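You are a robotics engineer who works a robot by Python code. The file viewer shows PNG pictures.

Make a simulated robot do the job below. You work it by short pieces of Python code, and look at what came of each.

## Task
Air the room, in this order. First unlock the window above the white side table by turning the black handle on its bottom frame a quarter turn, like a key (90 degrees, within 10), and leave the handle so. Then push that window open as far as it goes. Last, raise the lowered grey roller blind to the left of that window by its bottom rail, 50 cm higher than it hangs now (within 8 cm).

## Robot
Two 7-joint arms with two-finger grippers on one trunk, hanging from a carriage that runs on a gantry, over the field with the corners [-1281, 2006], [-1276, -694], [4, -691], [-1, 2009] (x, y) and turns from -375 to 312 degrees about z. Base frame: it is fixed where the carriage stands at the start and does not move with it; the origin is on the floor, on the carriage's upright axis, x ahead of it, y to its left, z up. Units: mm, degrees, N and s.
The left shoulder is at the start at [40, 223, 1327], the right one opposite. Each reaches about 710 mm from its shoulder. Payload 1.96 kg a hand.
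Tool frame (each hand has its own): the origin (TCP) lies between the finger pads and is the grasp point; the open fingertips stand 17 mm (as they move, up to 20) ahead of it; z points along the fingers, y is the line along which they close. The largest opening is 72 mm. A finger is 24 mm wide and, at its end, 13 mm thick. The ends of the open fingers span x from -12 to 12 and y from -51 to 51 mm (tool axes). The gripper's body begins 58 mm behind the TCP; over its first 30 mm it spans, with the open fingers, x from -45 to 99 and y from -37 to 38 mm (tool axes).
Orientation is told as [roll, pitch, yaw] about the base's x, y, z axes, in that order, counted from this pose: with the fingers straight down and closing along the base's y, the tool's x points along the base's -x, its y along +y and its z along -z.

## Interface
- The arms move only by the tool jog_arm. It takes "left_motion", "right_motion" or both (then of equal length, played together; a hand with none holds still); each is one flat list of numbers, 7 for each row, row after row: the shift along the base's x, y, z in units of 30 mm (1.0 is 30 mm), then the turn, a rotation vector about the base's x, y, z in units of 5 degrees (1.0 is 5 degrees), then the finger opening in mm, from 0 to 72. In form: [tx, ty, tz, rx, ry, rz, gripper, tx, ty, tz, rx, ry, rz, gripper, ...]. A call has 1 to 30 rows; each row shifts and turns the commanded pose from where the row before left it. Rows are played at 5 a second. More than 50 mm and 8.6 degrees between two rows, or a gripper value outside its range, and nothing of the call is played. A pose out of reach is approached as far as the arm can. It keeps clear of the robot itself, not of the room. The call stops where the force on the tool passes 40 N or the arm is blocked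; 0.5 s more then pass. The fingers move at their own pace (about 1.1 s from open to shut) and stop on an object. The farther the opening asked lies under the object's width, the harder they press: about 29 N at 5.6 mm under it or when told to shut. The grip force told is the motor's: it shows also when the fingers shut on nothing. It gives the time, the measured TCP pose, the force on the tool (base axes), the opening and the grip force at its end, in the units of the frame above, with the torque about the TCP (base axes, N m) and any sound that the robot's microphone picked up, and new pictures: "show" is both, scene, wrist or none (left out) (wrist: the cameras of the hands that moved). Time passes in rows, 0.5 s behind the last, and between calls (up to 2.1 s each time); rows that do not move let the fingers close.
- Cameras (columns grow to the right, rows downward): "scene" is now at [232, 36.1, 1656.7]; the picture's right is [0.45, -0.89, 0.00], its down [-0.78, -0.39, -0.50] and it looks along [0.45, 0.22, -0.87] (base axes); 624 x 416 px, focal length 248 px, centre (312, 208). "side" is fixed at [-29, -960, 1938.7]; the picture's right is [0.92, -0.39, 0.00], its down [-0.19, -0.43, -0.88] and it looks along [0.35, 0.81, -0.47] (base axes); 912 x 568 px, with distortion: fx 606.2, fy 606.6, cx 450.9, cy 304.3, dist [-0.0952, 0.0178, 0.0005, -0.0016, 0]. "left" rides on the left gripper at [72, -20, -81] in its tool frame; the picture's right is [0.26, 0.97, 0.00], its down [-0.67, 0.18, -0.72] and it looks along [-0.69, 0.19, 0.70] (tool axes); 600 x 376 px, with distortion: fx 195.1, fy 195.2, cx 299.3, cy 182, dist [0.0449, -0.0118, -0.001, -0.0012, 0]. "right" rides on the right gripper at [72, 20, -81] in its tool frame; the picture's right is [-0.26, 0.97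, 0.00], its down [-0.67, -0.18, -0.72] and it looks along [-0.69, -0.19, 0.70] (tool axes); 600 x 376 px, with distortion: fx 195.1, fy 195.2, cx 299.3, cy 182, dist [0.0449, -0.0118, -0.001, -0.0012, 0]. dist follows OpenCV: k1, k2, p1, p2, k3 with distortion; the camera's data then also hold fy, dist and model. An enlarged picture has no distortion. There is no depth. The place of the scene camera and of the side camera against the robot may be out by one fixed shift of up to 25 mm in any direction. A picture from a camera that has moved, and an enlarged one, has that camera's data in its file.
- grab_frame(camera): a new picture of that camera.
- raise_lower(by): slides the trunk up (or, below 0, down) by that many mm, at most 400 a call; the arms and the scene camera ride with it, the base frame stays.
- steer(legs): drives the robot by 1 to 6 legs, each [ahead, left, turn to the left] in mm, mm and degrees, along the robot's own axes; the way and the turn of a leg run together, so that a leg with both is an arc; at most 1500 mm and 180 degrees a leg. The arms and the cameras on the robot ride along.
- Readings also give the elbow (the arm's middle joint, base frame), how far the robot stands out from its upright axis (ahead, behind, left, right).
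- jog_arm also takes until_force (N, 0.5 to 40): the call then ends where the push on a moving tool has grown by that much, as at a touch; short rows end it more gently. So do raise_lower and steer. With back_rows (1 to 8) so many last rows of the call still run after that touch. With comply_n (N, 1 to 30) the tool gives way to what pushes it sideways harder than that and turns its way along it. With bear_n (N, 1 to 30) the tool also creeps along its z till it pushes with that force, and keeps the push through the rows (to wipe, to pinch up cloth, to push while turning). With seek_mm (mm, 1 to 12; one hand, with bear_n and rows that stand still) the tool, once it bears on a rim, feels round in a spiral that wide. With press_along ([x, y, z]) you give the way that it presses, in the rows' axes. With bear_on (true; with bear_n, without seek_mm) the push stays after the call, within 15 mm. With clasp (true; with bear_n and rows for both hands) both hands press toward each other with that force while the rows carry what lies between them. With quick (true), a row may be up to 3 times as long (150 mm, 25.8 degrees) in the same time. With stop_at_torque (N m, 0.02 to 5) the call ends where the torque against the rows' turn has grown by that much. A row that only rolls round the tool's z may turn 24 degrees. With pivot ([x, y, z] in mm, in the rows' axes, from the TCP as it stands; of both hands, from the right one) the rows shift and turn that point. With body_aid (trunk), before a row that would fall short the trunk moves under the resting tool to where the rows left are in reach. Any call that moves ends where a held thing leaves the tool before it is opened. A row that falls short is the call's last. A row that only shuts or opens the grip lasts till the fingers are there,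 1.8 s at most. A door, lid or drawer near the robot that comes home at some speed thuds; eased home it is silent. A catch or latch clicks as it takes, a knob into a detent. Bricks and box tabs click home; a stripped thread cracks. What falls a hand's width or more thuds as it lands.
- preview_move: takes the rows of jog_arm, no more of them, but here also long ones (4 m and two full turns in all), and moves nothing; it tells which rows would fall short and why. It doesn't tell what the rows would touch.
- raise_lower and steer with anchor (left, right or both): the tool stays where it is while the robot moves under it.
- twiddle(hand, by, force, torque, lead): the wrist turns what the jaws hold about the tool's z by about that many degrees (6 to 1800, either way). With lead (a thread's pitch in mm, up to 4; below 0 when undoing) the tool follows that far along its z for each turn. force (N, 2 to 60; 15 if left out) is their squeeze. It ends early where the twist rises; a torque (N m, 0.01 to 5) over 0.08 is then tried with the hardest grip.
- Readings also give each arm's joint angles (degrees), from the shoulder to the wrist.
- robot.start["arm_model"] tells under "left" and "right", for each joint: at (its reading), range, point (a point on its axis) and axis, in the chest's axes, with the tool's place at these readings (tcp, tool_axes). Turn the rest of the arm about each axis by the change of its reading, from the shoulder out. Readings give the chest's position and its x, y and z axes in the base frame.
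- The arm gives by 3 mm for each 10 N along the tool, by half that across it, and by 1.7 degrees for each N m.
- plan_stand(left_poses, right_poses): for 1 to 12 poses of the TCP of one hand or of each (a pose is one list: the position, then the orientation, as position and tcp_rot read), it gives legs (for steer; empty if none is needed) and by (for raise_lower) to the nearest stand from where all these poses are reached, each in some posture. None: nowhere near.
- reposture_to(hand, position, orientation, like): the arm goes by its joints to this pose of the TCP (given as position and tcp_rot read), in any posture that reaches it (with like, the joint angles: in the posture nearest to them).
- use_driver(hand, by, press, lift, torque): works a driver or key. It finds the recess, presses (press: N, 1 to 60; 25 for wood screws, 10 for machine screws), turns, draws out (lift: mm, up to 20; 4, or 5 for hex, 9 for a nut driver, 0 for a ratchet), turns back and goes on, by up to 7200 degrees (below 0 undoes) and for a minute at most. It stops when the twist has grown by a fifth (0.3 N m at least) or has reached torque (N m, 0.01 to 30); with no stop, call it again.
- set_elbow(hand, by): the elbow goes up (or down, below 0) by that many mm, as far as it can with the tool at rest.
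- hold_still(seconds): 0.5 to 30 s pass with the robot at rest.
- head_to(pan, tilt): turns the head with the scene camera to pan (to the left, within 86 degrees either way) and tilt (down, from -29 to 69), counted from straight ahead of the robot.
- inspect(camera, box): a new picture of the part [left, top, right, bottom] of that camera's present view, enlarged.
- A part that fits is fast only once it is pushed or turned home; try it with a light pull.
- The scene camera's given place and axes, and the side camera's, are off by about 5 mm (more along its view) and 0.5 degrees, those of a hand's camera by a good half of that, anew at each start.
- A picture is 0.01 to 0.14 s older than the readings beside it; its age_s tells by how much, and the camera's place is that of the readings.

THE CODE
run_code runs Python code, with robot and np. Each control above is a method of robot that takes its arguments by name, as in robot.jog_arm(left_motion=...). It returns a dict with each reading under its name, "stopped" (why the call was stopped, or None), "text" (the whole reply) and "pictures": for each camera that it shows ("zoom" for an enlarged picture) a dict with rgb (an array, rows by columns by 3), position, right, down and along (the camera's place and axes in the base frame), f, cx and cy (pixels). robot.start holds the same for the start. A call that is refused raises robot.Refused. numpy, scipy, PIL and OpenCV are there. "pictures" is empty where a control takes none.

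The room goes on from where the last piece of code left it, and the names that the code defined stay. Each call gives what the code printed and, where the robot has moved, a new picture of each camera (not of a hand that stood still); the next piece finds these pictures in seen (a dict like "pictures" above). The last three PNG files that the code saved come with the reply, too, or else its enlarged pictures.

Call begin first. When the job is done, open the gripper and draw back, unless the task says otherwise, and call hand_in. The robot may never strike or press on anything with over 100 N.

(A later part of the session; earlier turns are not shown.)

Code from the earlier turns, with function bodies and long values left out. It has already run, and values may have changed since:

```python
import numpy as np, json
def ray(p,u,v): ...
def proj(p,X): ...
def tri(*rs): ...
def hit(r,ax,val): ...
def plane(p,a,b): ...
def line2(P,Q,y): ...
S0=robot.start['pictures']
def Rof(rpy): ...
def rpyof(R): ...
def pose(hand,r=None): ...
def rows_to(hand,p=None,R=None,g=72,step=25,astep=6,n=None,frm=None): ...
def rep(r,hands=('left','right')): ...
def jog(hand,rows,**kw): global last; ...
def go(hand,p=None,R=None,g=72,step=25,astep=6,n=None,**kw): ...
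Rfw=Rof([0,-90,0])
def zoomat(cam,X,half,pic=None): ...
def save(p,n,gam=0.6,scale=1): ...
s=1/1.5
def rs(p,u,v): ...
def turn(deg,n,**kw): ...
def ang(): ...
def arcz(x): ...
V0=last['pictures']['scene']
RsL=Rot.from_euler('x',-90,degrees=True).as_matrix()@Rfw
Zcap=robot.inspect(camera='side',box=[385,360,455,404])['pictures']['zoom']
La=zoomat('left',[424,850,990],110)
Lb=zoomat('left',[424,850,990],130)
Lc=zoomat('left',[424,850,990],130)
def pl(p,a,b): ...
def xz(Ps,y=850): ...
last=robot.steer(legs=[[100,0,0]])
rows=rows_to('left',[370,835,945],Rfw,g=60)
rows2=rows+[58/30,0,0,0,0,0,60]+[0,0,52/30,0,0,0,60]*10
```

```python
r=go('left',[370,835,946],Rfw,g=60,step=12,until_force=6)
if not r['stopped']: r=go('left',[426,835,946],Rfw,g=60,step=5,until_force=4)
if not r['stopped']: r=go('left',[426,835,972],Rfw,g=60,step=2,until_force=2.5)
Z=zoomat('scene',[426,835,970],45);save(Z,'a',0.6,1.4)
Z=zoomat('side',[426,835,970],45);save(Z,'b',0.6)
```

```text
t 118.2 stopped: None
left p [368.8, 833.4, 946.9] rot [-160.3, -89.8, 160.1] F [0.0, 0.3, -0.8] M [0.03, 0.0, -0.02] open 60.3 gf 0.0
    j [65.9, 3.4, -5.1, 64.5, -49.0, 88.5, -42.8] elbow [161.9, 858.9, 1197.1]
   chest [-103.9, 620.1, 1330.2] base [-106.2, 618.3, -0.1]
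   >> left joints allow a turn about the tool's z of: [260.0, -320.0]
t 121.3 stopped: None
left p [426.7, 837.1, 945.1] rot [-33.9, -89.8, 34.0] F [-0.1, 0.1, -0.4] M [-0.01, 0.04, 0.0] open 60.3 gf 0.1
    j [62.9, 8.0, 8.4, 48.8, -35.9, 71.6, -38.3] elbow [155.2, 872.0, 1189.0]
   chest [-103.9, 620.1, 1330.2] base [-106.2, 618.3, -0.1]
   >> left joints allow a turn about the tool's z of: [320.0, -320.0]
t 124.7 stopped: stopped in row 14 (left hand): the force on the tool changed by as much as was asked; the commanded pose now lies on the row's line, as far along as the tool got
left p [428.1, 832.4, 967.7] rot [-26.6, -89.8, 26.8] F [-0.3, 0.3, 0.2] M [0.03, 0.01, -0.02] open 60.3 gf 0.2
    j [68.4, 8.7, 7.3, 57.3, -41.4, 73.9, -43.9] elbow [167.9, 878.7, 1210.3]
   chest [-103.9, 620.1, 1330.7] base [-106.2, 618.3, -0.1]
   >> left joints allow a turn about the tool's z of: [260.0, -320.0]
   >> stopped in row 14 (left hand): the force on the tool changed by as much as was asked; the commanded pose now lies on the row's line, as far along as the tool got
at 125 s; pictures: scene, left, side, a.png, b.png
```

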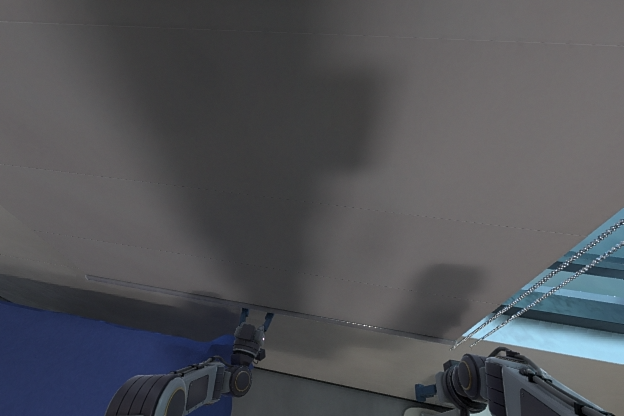

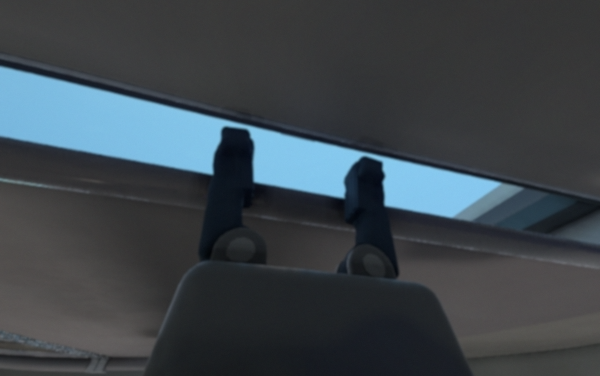

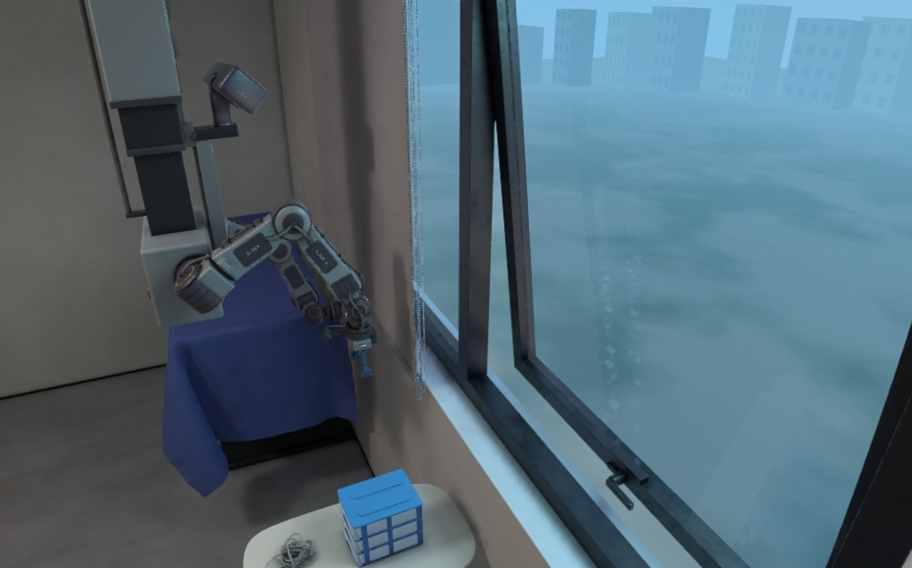

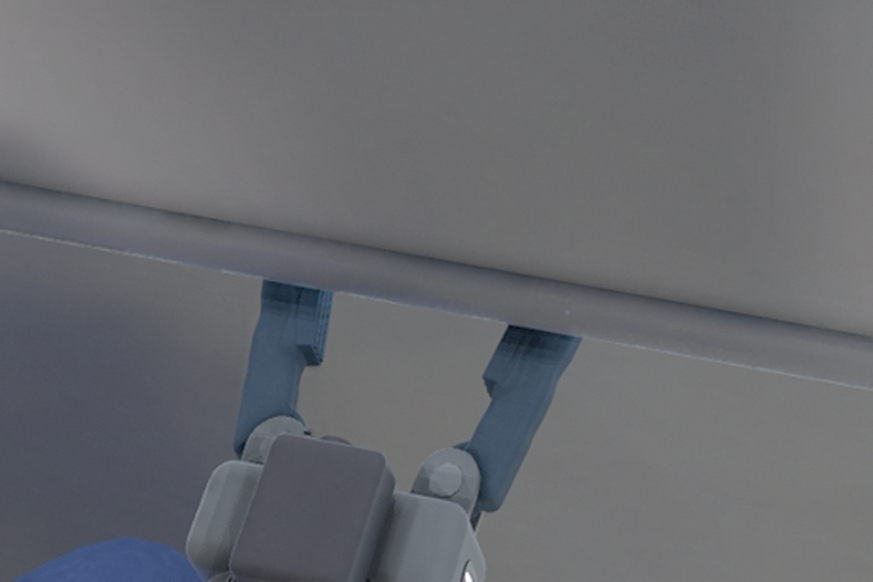

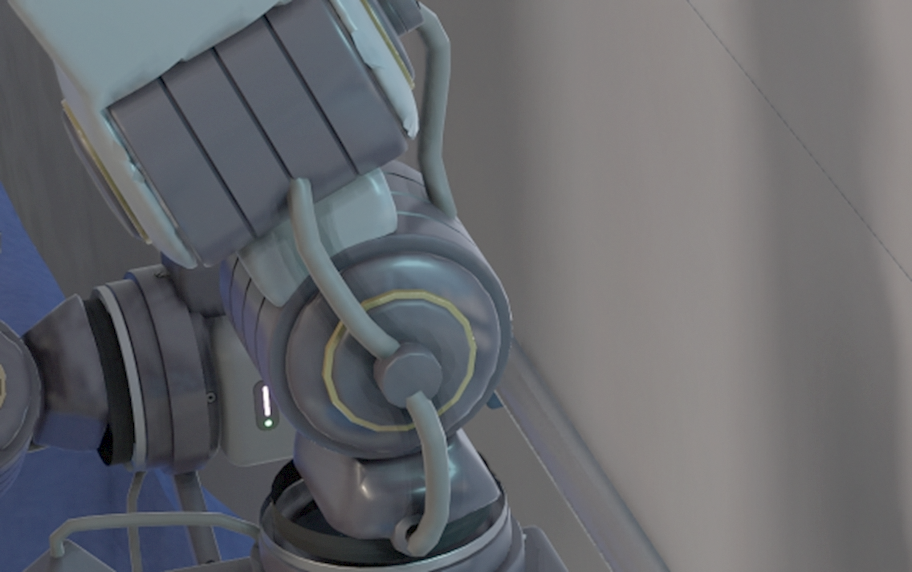

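```python
r=go('left',[427,835,1030],Rfw,g=60,step=4,until_force=20)
last=robot.hold_still(seconds=1);rep(last,('left',))
Z=zoomat('scene',[426,835,1030],45);save(Z,'a',0.6,1.4)
Z=robot.inspect(camera='side',box=[350,320,490,408])['pictures']['zoom'];save(Z,'b',0.6)
```

```text
t 128.5 stopped: None
left p [427.7, 837.2, 1028.5] rot [57.8, -89.8, -57.9] F [4.5, -0.7, -3.5] M [-0.09, 0.02, 0.04] open 59.1 gf 0.0
    j [83.6, 8.0, 0.3, 76.9, -49.1, 79.5, -48.3] elbow [192.3, 875.8, 1274.2]
   chest [-103.5, 620.0, 1330.7] base [-106.2, 618.3, -0.1]
   >> left joints allow a turn about the tool's z of: [250.0, -320.0]
t 129.5 stopped: None
left p [427.7, 837.2, 1028.9] rot [61.7, -89.7, -61.7] F [3.3, -0.7, -2.8] M [0.05, 0.05, -0.04] open 59.1 gf 0.0
    j [83.7, 8.0, 0.3, 76.9, -49.1, 79.5, -48.3] elbow [190.3, 877.9, 1273.7]
   chest [-103.6, 620.0, 1330.7] base [-106.2, 618.3, -0.1]
at 130 s; pictures: scene, left, side, a.png, b.png
```

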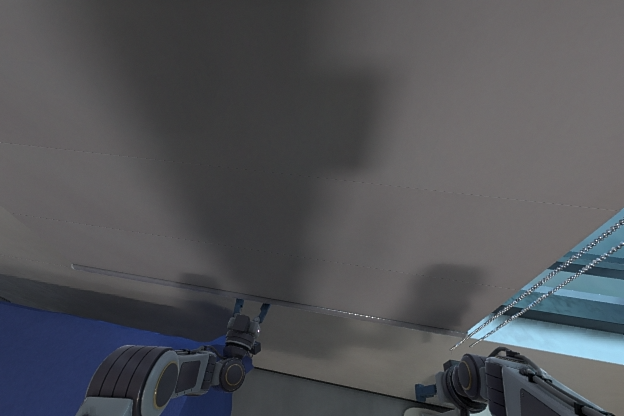

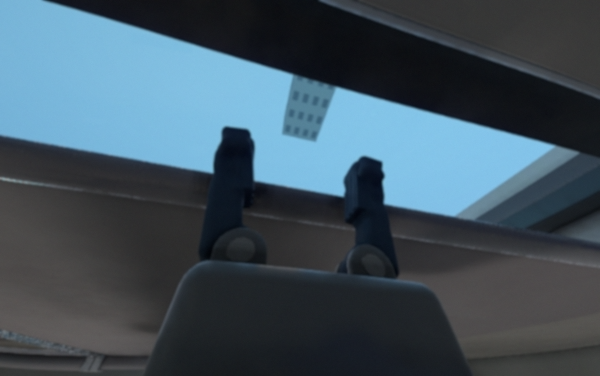

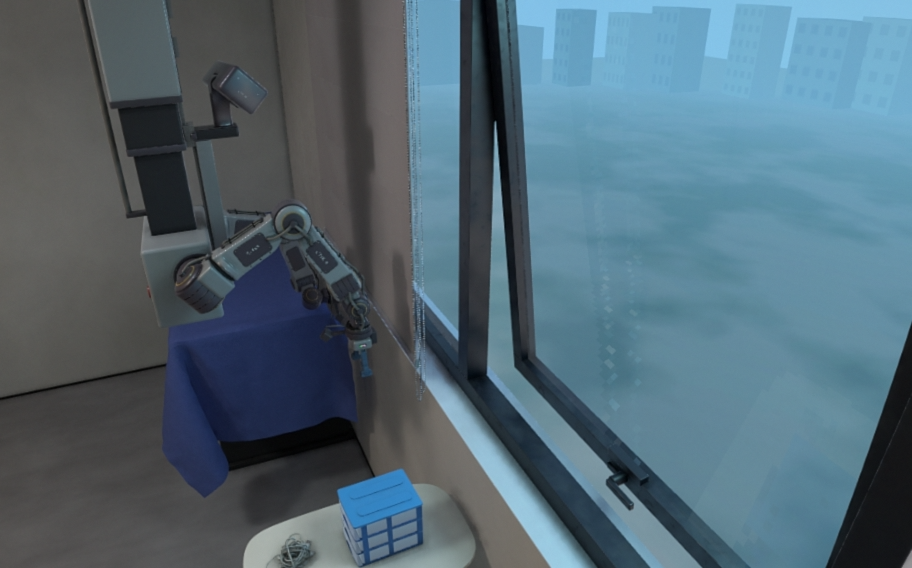

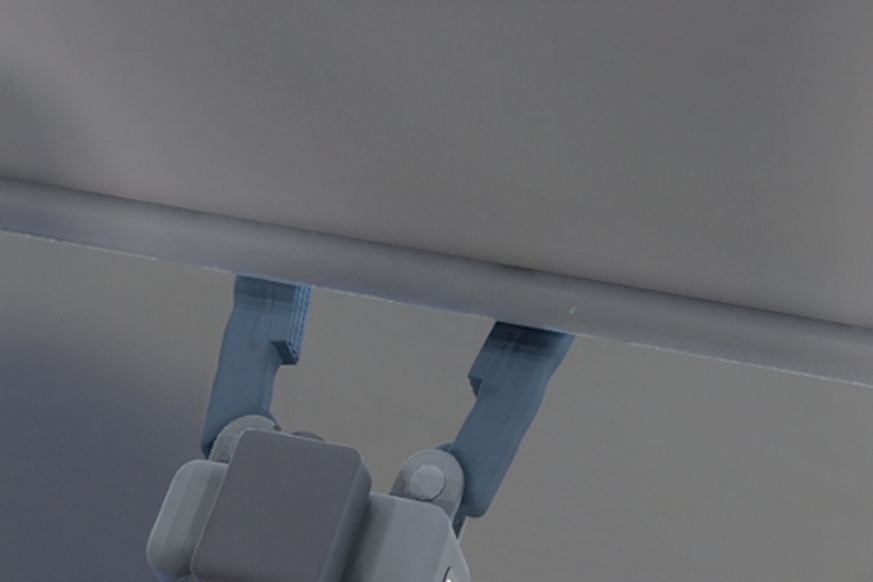

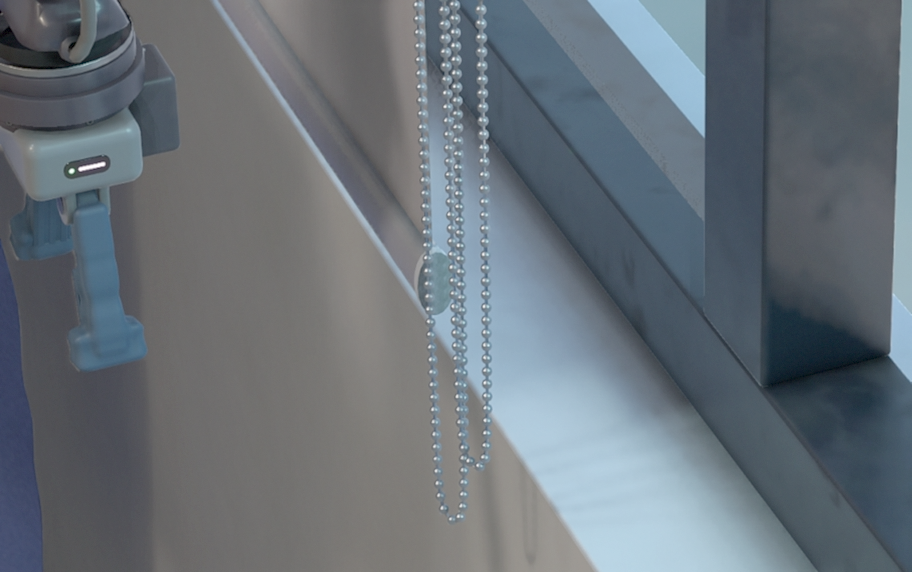

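```python
c0=hit(ray(Zcap,425,298),1,316);c1=hit(ray(Z,436,282),1,316);print(c0,c1,c1-c0)
z0=1028.9-(c1-c0)[2];print('tcp z at zero rise',z0)
for zt in (1140,1250,1360,z0+500):
    rows=rows_to('left',[428,835,zt],Rfw,g=60,step=6)
    pv=robot.preview_move(left_motion=rows)['text']
    if 'every row' not in pv: print(pv);break
    r=jog('left',rows,until_force=15)
    if r['stopped']:break
last=robot.head_to(pan=15,tilt=25)
```

```text
[420.8 316.  979.7] [ 420.6  316.  1042.9] [-0.2  0.  63.1]
tcp z at zero rise 965.7533174735416
t 134.5 stopped: None
left p [426.9, 834.6, 1139.5] rot [129.8, -89.6, -129.9] F [5.8, 4.4, -2.8] M [-0.09, 0.06, -0.06] open 60.1 gf 0.1
    j [107.4, 7.5, -3.6, 100.6, -53.2, 79.8, -51.8] elbow [194.0, 877.8, 1382.9]
   chest [-101.7, 620.6, 1330.8] base [-106.2, 618.3, -0.1]
   >> left joints allow a turn about the tool's z of: [260.0, -300.0]
t 139.5 stopped: None
left p [427.0, 834.1, 1250.1] rot [159.4, -89.8, -159.3] F [1.2, 1.2, -3.1] M [0.13, 0.03, 0.05] open 60.1 gf 0.0
    j [128.9, 26.6, 11.8, 115.5, -34.0, 67.6, -58.4] elbow [138.8, 952.1, 1456.1]
   chest [-102.8, 619.4, 1330.3] base [-106.2, 618.3, -0.1]
   >> left joints allow a turn about the tool's z of: [180.0, -320.0]
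t 144.4 stopped: None
left p [429.4, 833.5, 1360.6] rot [-13.0, -89.8, 12.6] F [-2.3, 0.9, -3.8] M [0.07, -0.06, -0.02] open 60.1 gf 0.2
    j [140.4, 44.9, 39.6, 118.5, 14.5, 54.5, -44.6] elbow [80.0, 1012.1, 1467.7]
   chest [-103.1, 619.5, 1330.5] base [-106.2, 618.3, -0.1]
   >> left joints allow a turn about the tool's z of: [170.0, -290.0]
t 149.1 stopped: None
left p [428.6, 836.7, 1465.3] rot [-177.4, -90.0, 177.7] F [3.4, 0.0, -3.2] M [0.0, 0.04, 0.0] open 59.8 gf 0.1
    j [150.1, 42.9, 50.7, 110.4, 36.1, 39.0, -34.2] elbow [53.7, 1003.5, 1501.5]
   chest [-102.7, 618.6, 1330.9] base [-106.2, 618.3, -0.1]
   >> left joints allow a turn about the tool's z of: [160.0, -250.0]
at 150 s; pictures: scene, left, side
```

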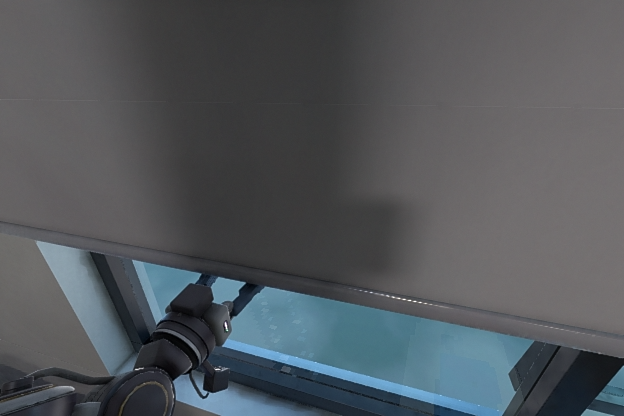

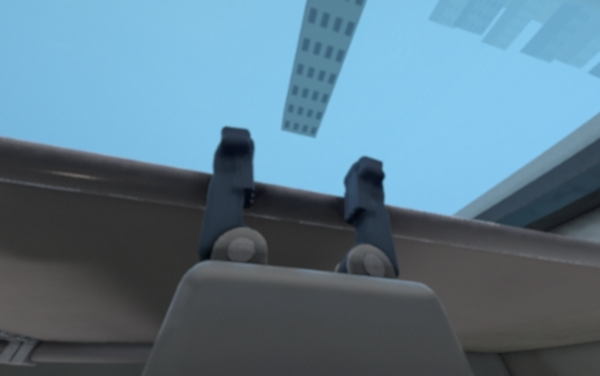

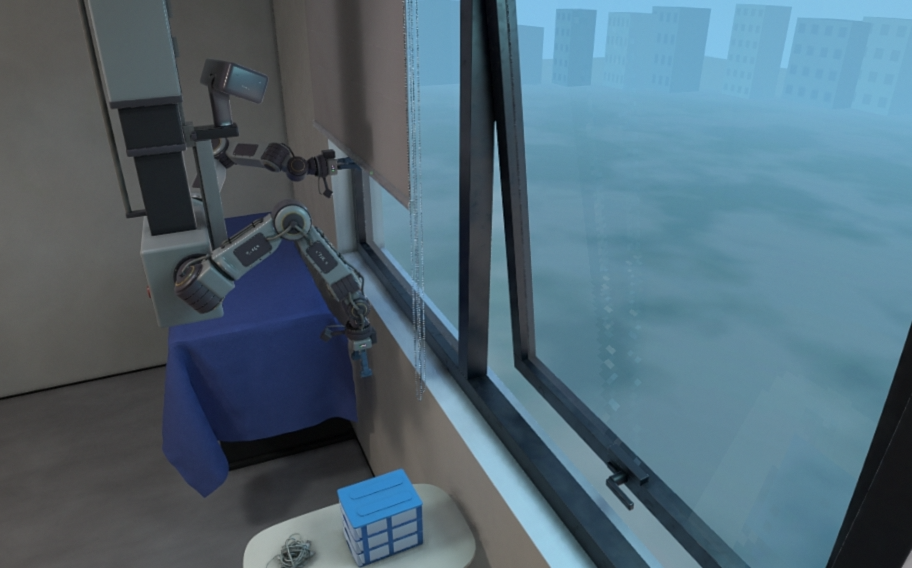

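```python
Ze1=robot.inspect(camera='side',box=[380,182,450,226])['pictures']['zoom'];save(Ze1,'a',0.7)
r=go('left',[428,835,1432],Rfw,g=60,step=3)
last=robot.hold_still(seconds=3);rep(last,('left',))
Ze2=robot.inspect(camera='side',box=[380,182,450,226])['pictures']['zoom'];save(Ze2,'b',0.7)
```

```text
t 153.1 stopped: None
left p [426.8, 835.4, 1431.7] rot [-12.0, -89.8, 11.9] F [0.0, 0.8, 0.4] M [-0.02, 0.02, -0.03] open 60.1 gf 0.0
    j [147.7, 44.4, 48.0, 114.3, 31.8, 43.8, -35.6] elbow [56.0, 1008.6, 1492.7]
   chest [-102.8, 618.7, 1330.9] base [-106.2, 618.3, -0.1]
   >> left joints allow a turn about the tool's z of: [180.0, -250.0]
t 156.1 stopped: None
left p [426.8, 835.4, 1431.6] rot [-15.3, -89.7, 15.0] F [0.1, -0.1, -0.5] M [-0.02, 0.0, -0.01] open 60.1 gf 0.1
    j [147.7, 44.5, 48.0, 114.3, 31.8, 43.8, -35.6] elbow [60.3, 1009.3, 1489.7]
   chest [-102.8, 618.7, 1330.9] base [-106.2, 618.3, -0.1]
at 156 s; pictures: scene, left, side, a.png, b.png
```

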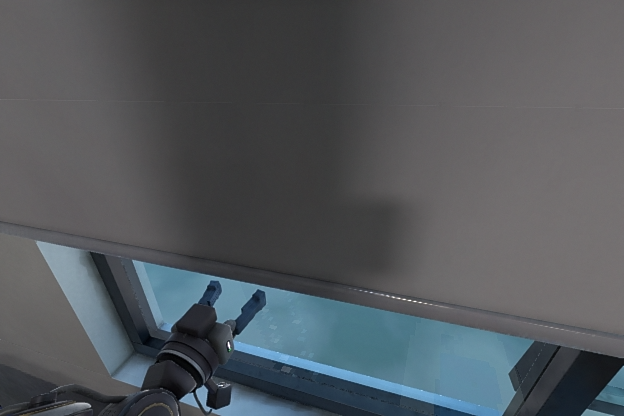

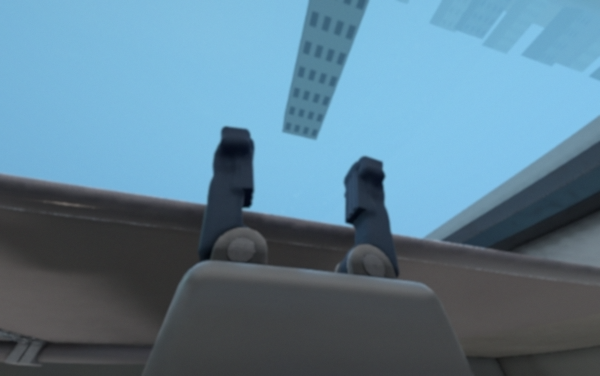

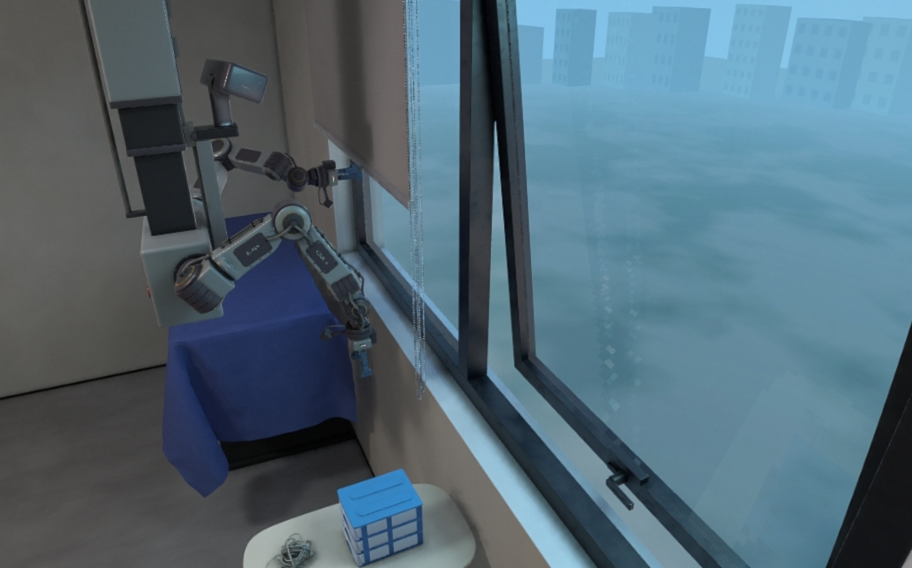

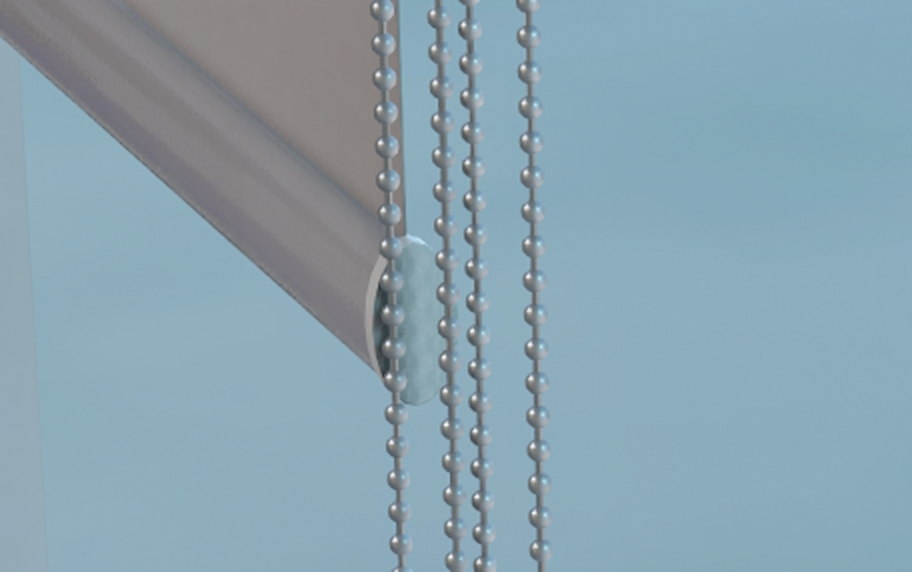

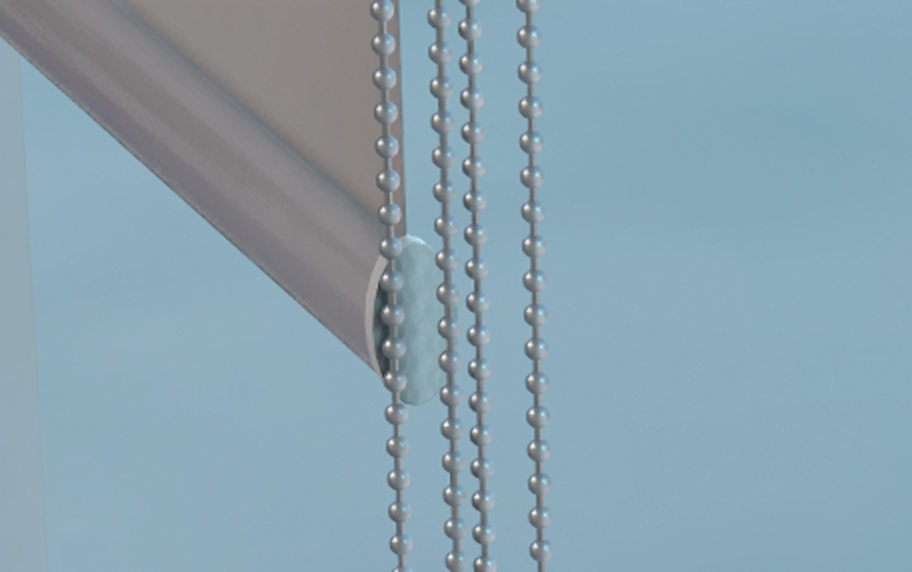

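```python
c2=hit(ray(Ze2,414,320),1,316);print('rise',c2-c0)
go('left',[370,835,1410],Rfw,g=72,step=15)
last=robot.steer(legs=[[-300,0,0]]);rep(last)
last=robot.hold_still(seconds=10)
last=robot.head_to(pan=-15,tilt=25)
Ze3=robot.inspect(camera='side',box=[380,182,450,226])['pictures']['zoom'];save(Ze3,'a',0.7)
Zs3=robot.inspect(camera='side',box=[540,410,720,522])['pictures']['zoom'];save(Zs3,'b',0.7)
```

```text
rise [ -0.9   0.  499.5]
t 157.5 stopped: None
left p [369.7, 834.6, 1410.1] rot [176.2, -89.8, -176.5] F [-0.6, 0.4, 0.3] M [-0.01, -0.04, -0.01] open 72.0 gf 0.0
    j [152.5, 50.1, 48.9, 130.3, 43.2, 51.1, -25.9] elbow [37.0, 1029.3, 1484.1]
   chest [-102.8, 618.7, 1330.5] base [-106.2, 618.3, -0.1]
   >> left joints allow a turn about the tool's z of: [160.0, -210.0]
t 159.7 stopped: None
left p [67.7, 834.1, 1410.3] rot [172.0, -89.7, -172.3] F [-0.3, -0.3, -0.2] M [0.02, 0.0, -0.02] open 72.0 gf 0.0
    j [152.5, 49.9, 48.9, 130.4, 43.5, 51.1, -25.5] elbow [-260.5, 1028.4, 1485.7]
right p [-6.7, 376.5, 1049.9] rot [-0.2, -0.2, 0.0] F [0.4, -1.0, 0.1] M [-0.03, 0.0, 0.01] open 71.5 gf 0.2
    j [126.4, -1.8, -6.7, 103.7, -6.8, -22.6, 0.0] elbow [-143.1, 400.8, 1464.0]
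   chest [-405.2, 621.2, 1329.8] base [-405.6, 624.1, -0.2]
at 171 s; pictures: scene, right, left, side, a.png, b.png
```

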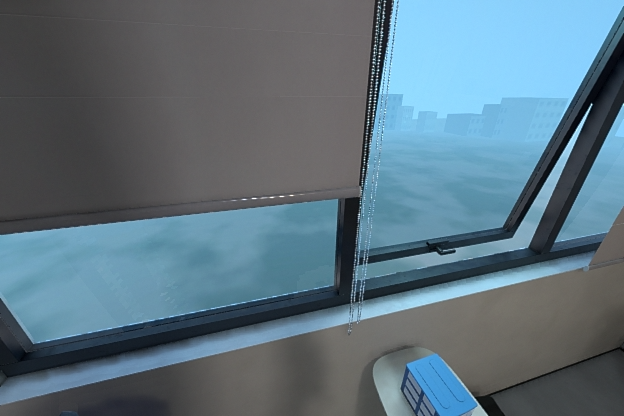

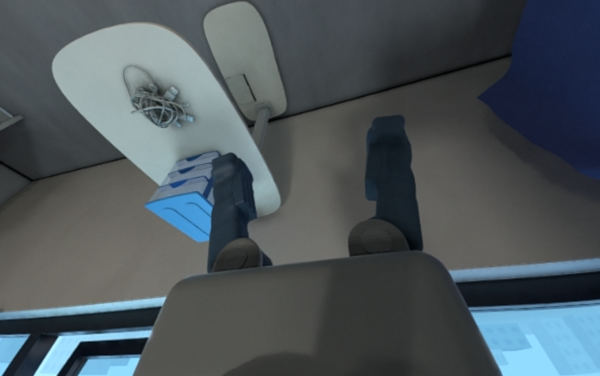

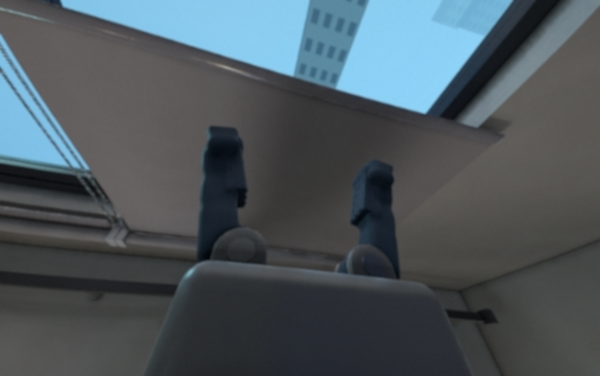

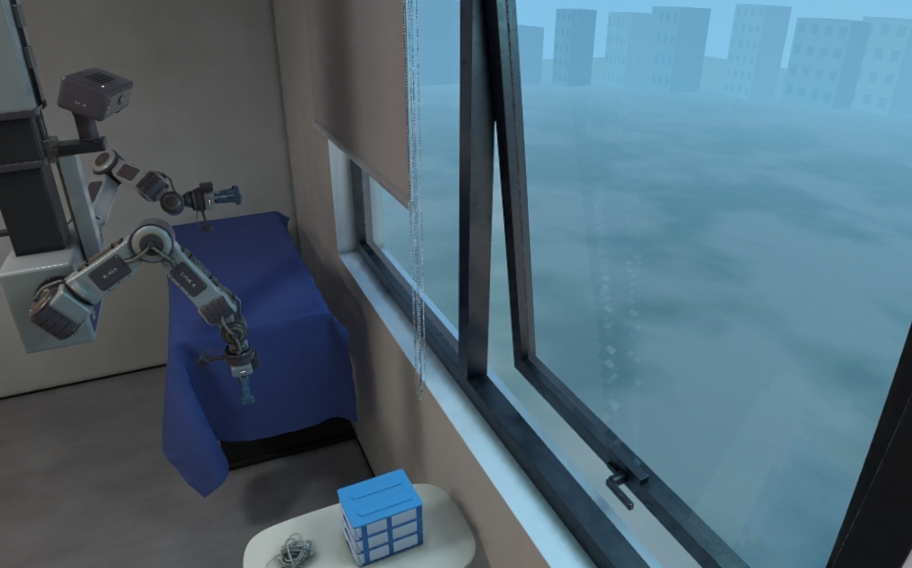

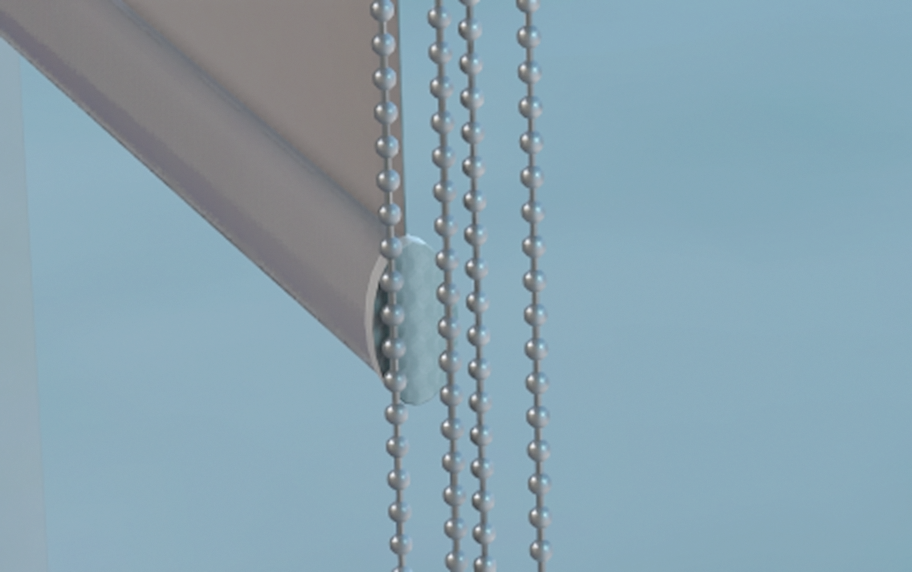

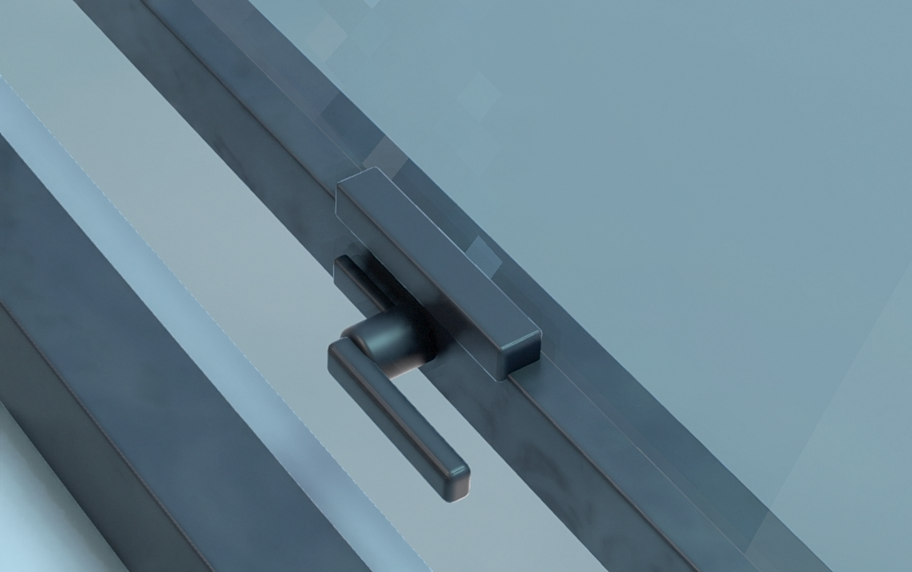

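Request:
hand_in()

```text
Handed in.
```

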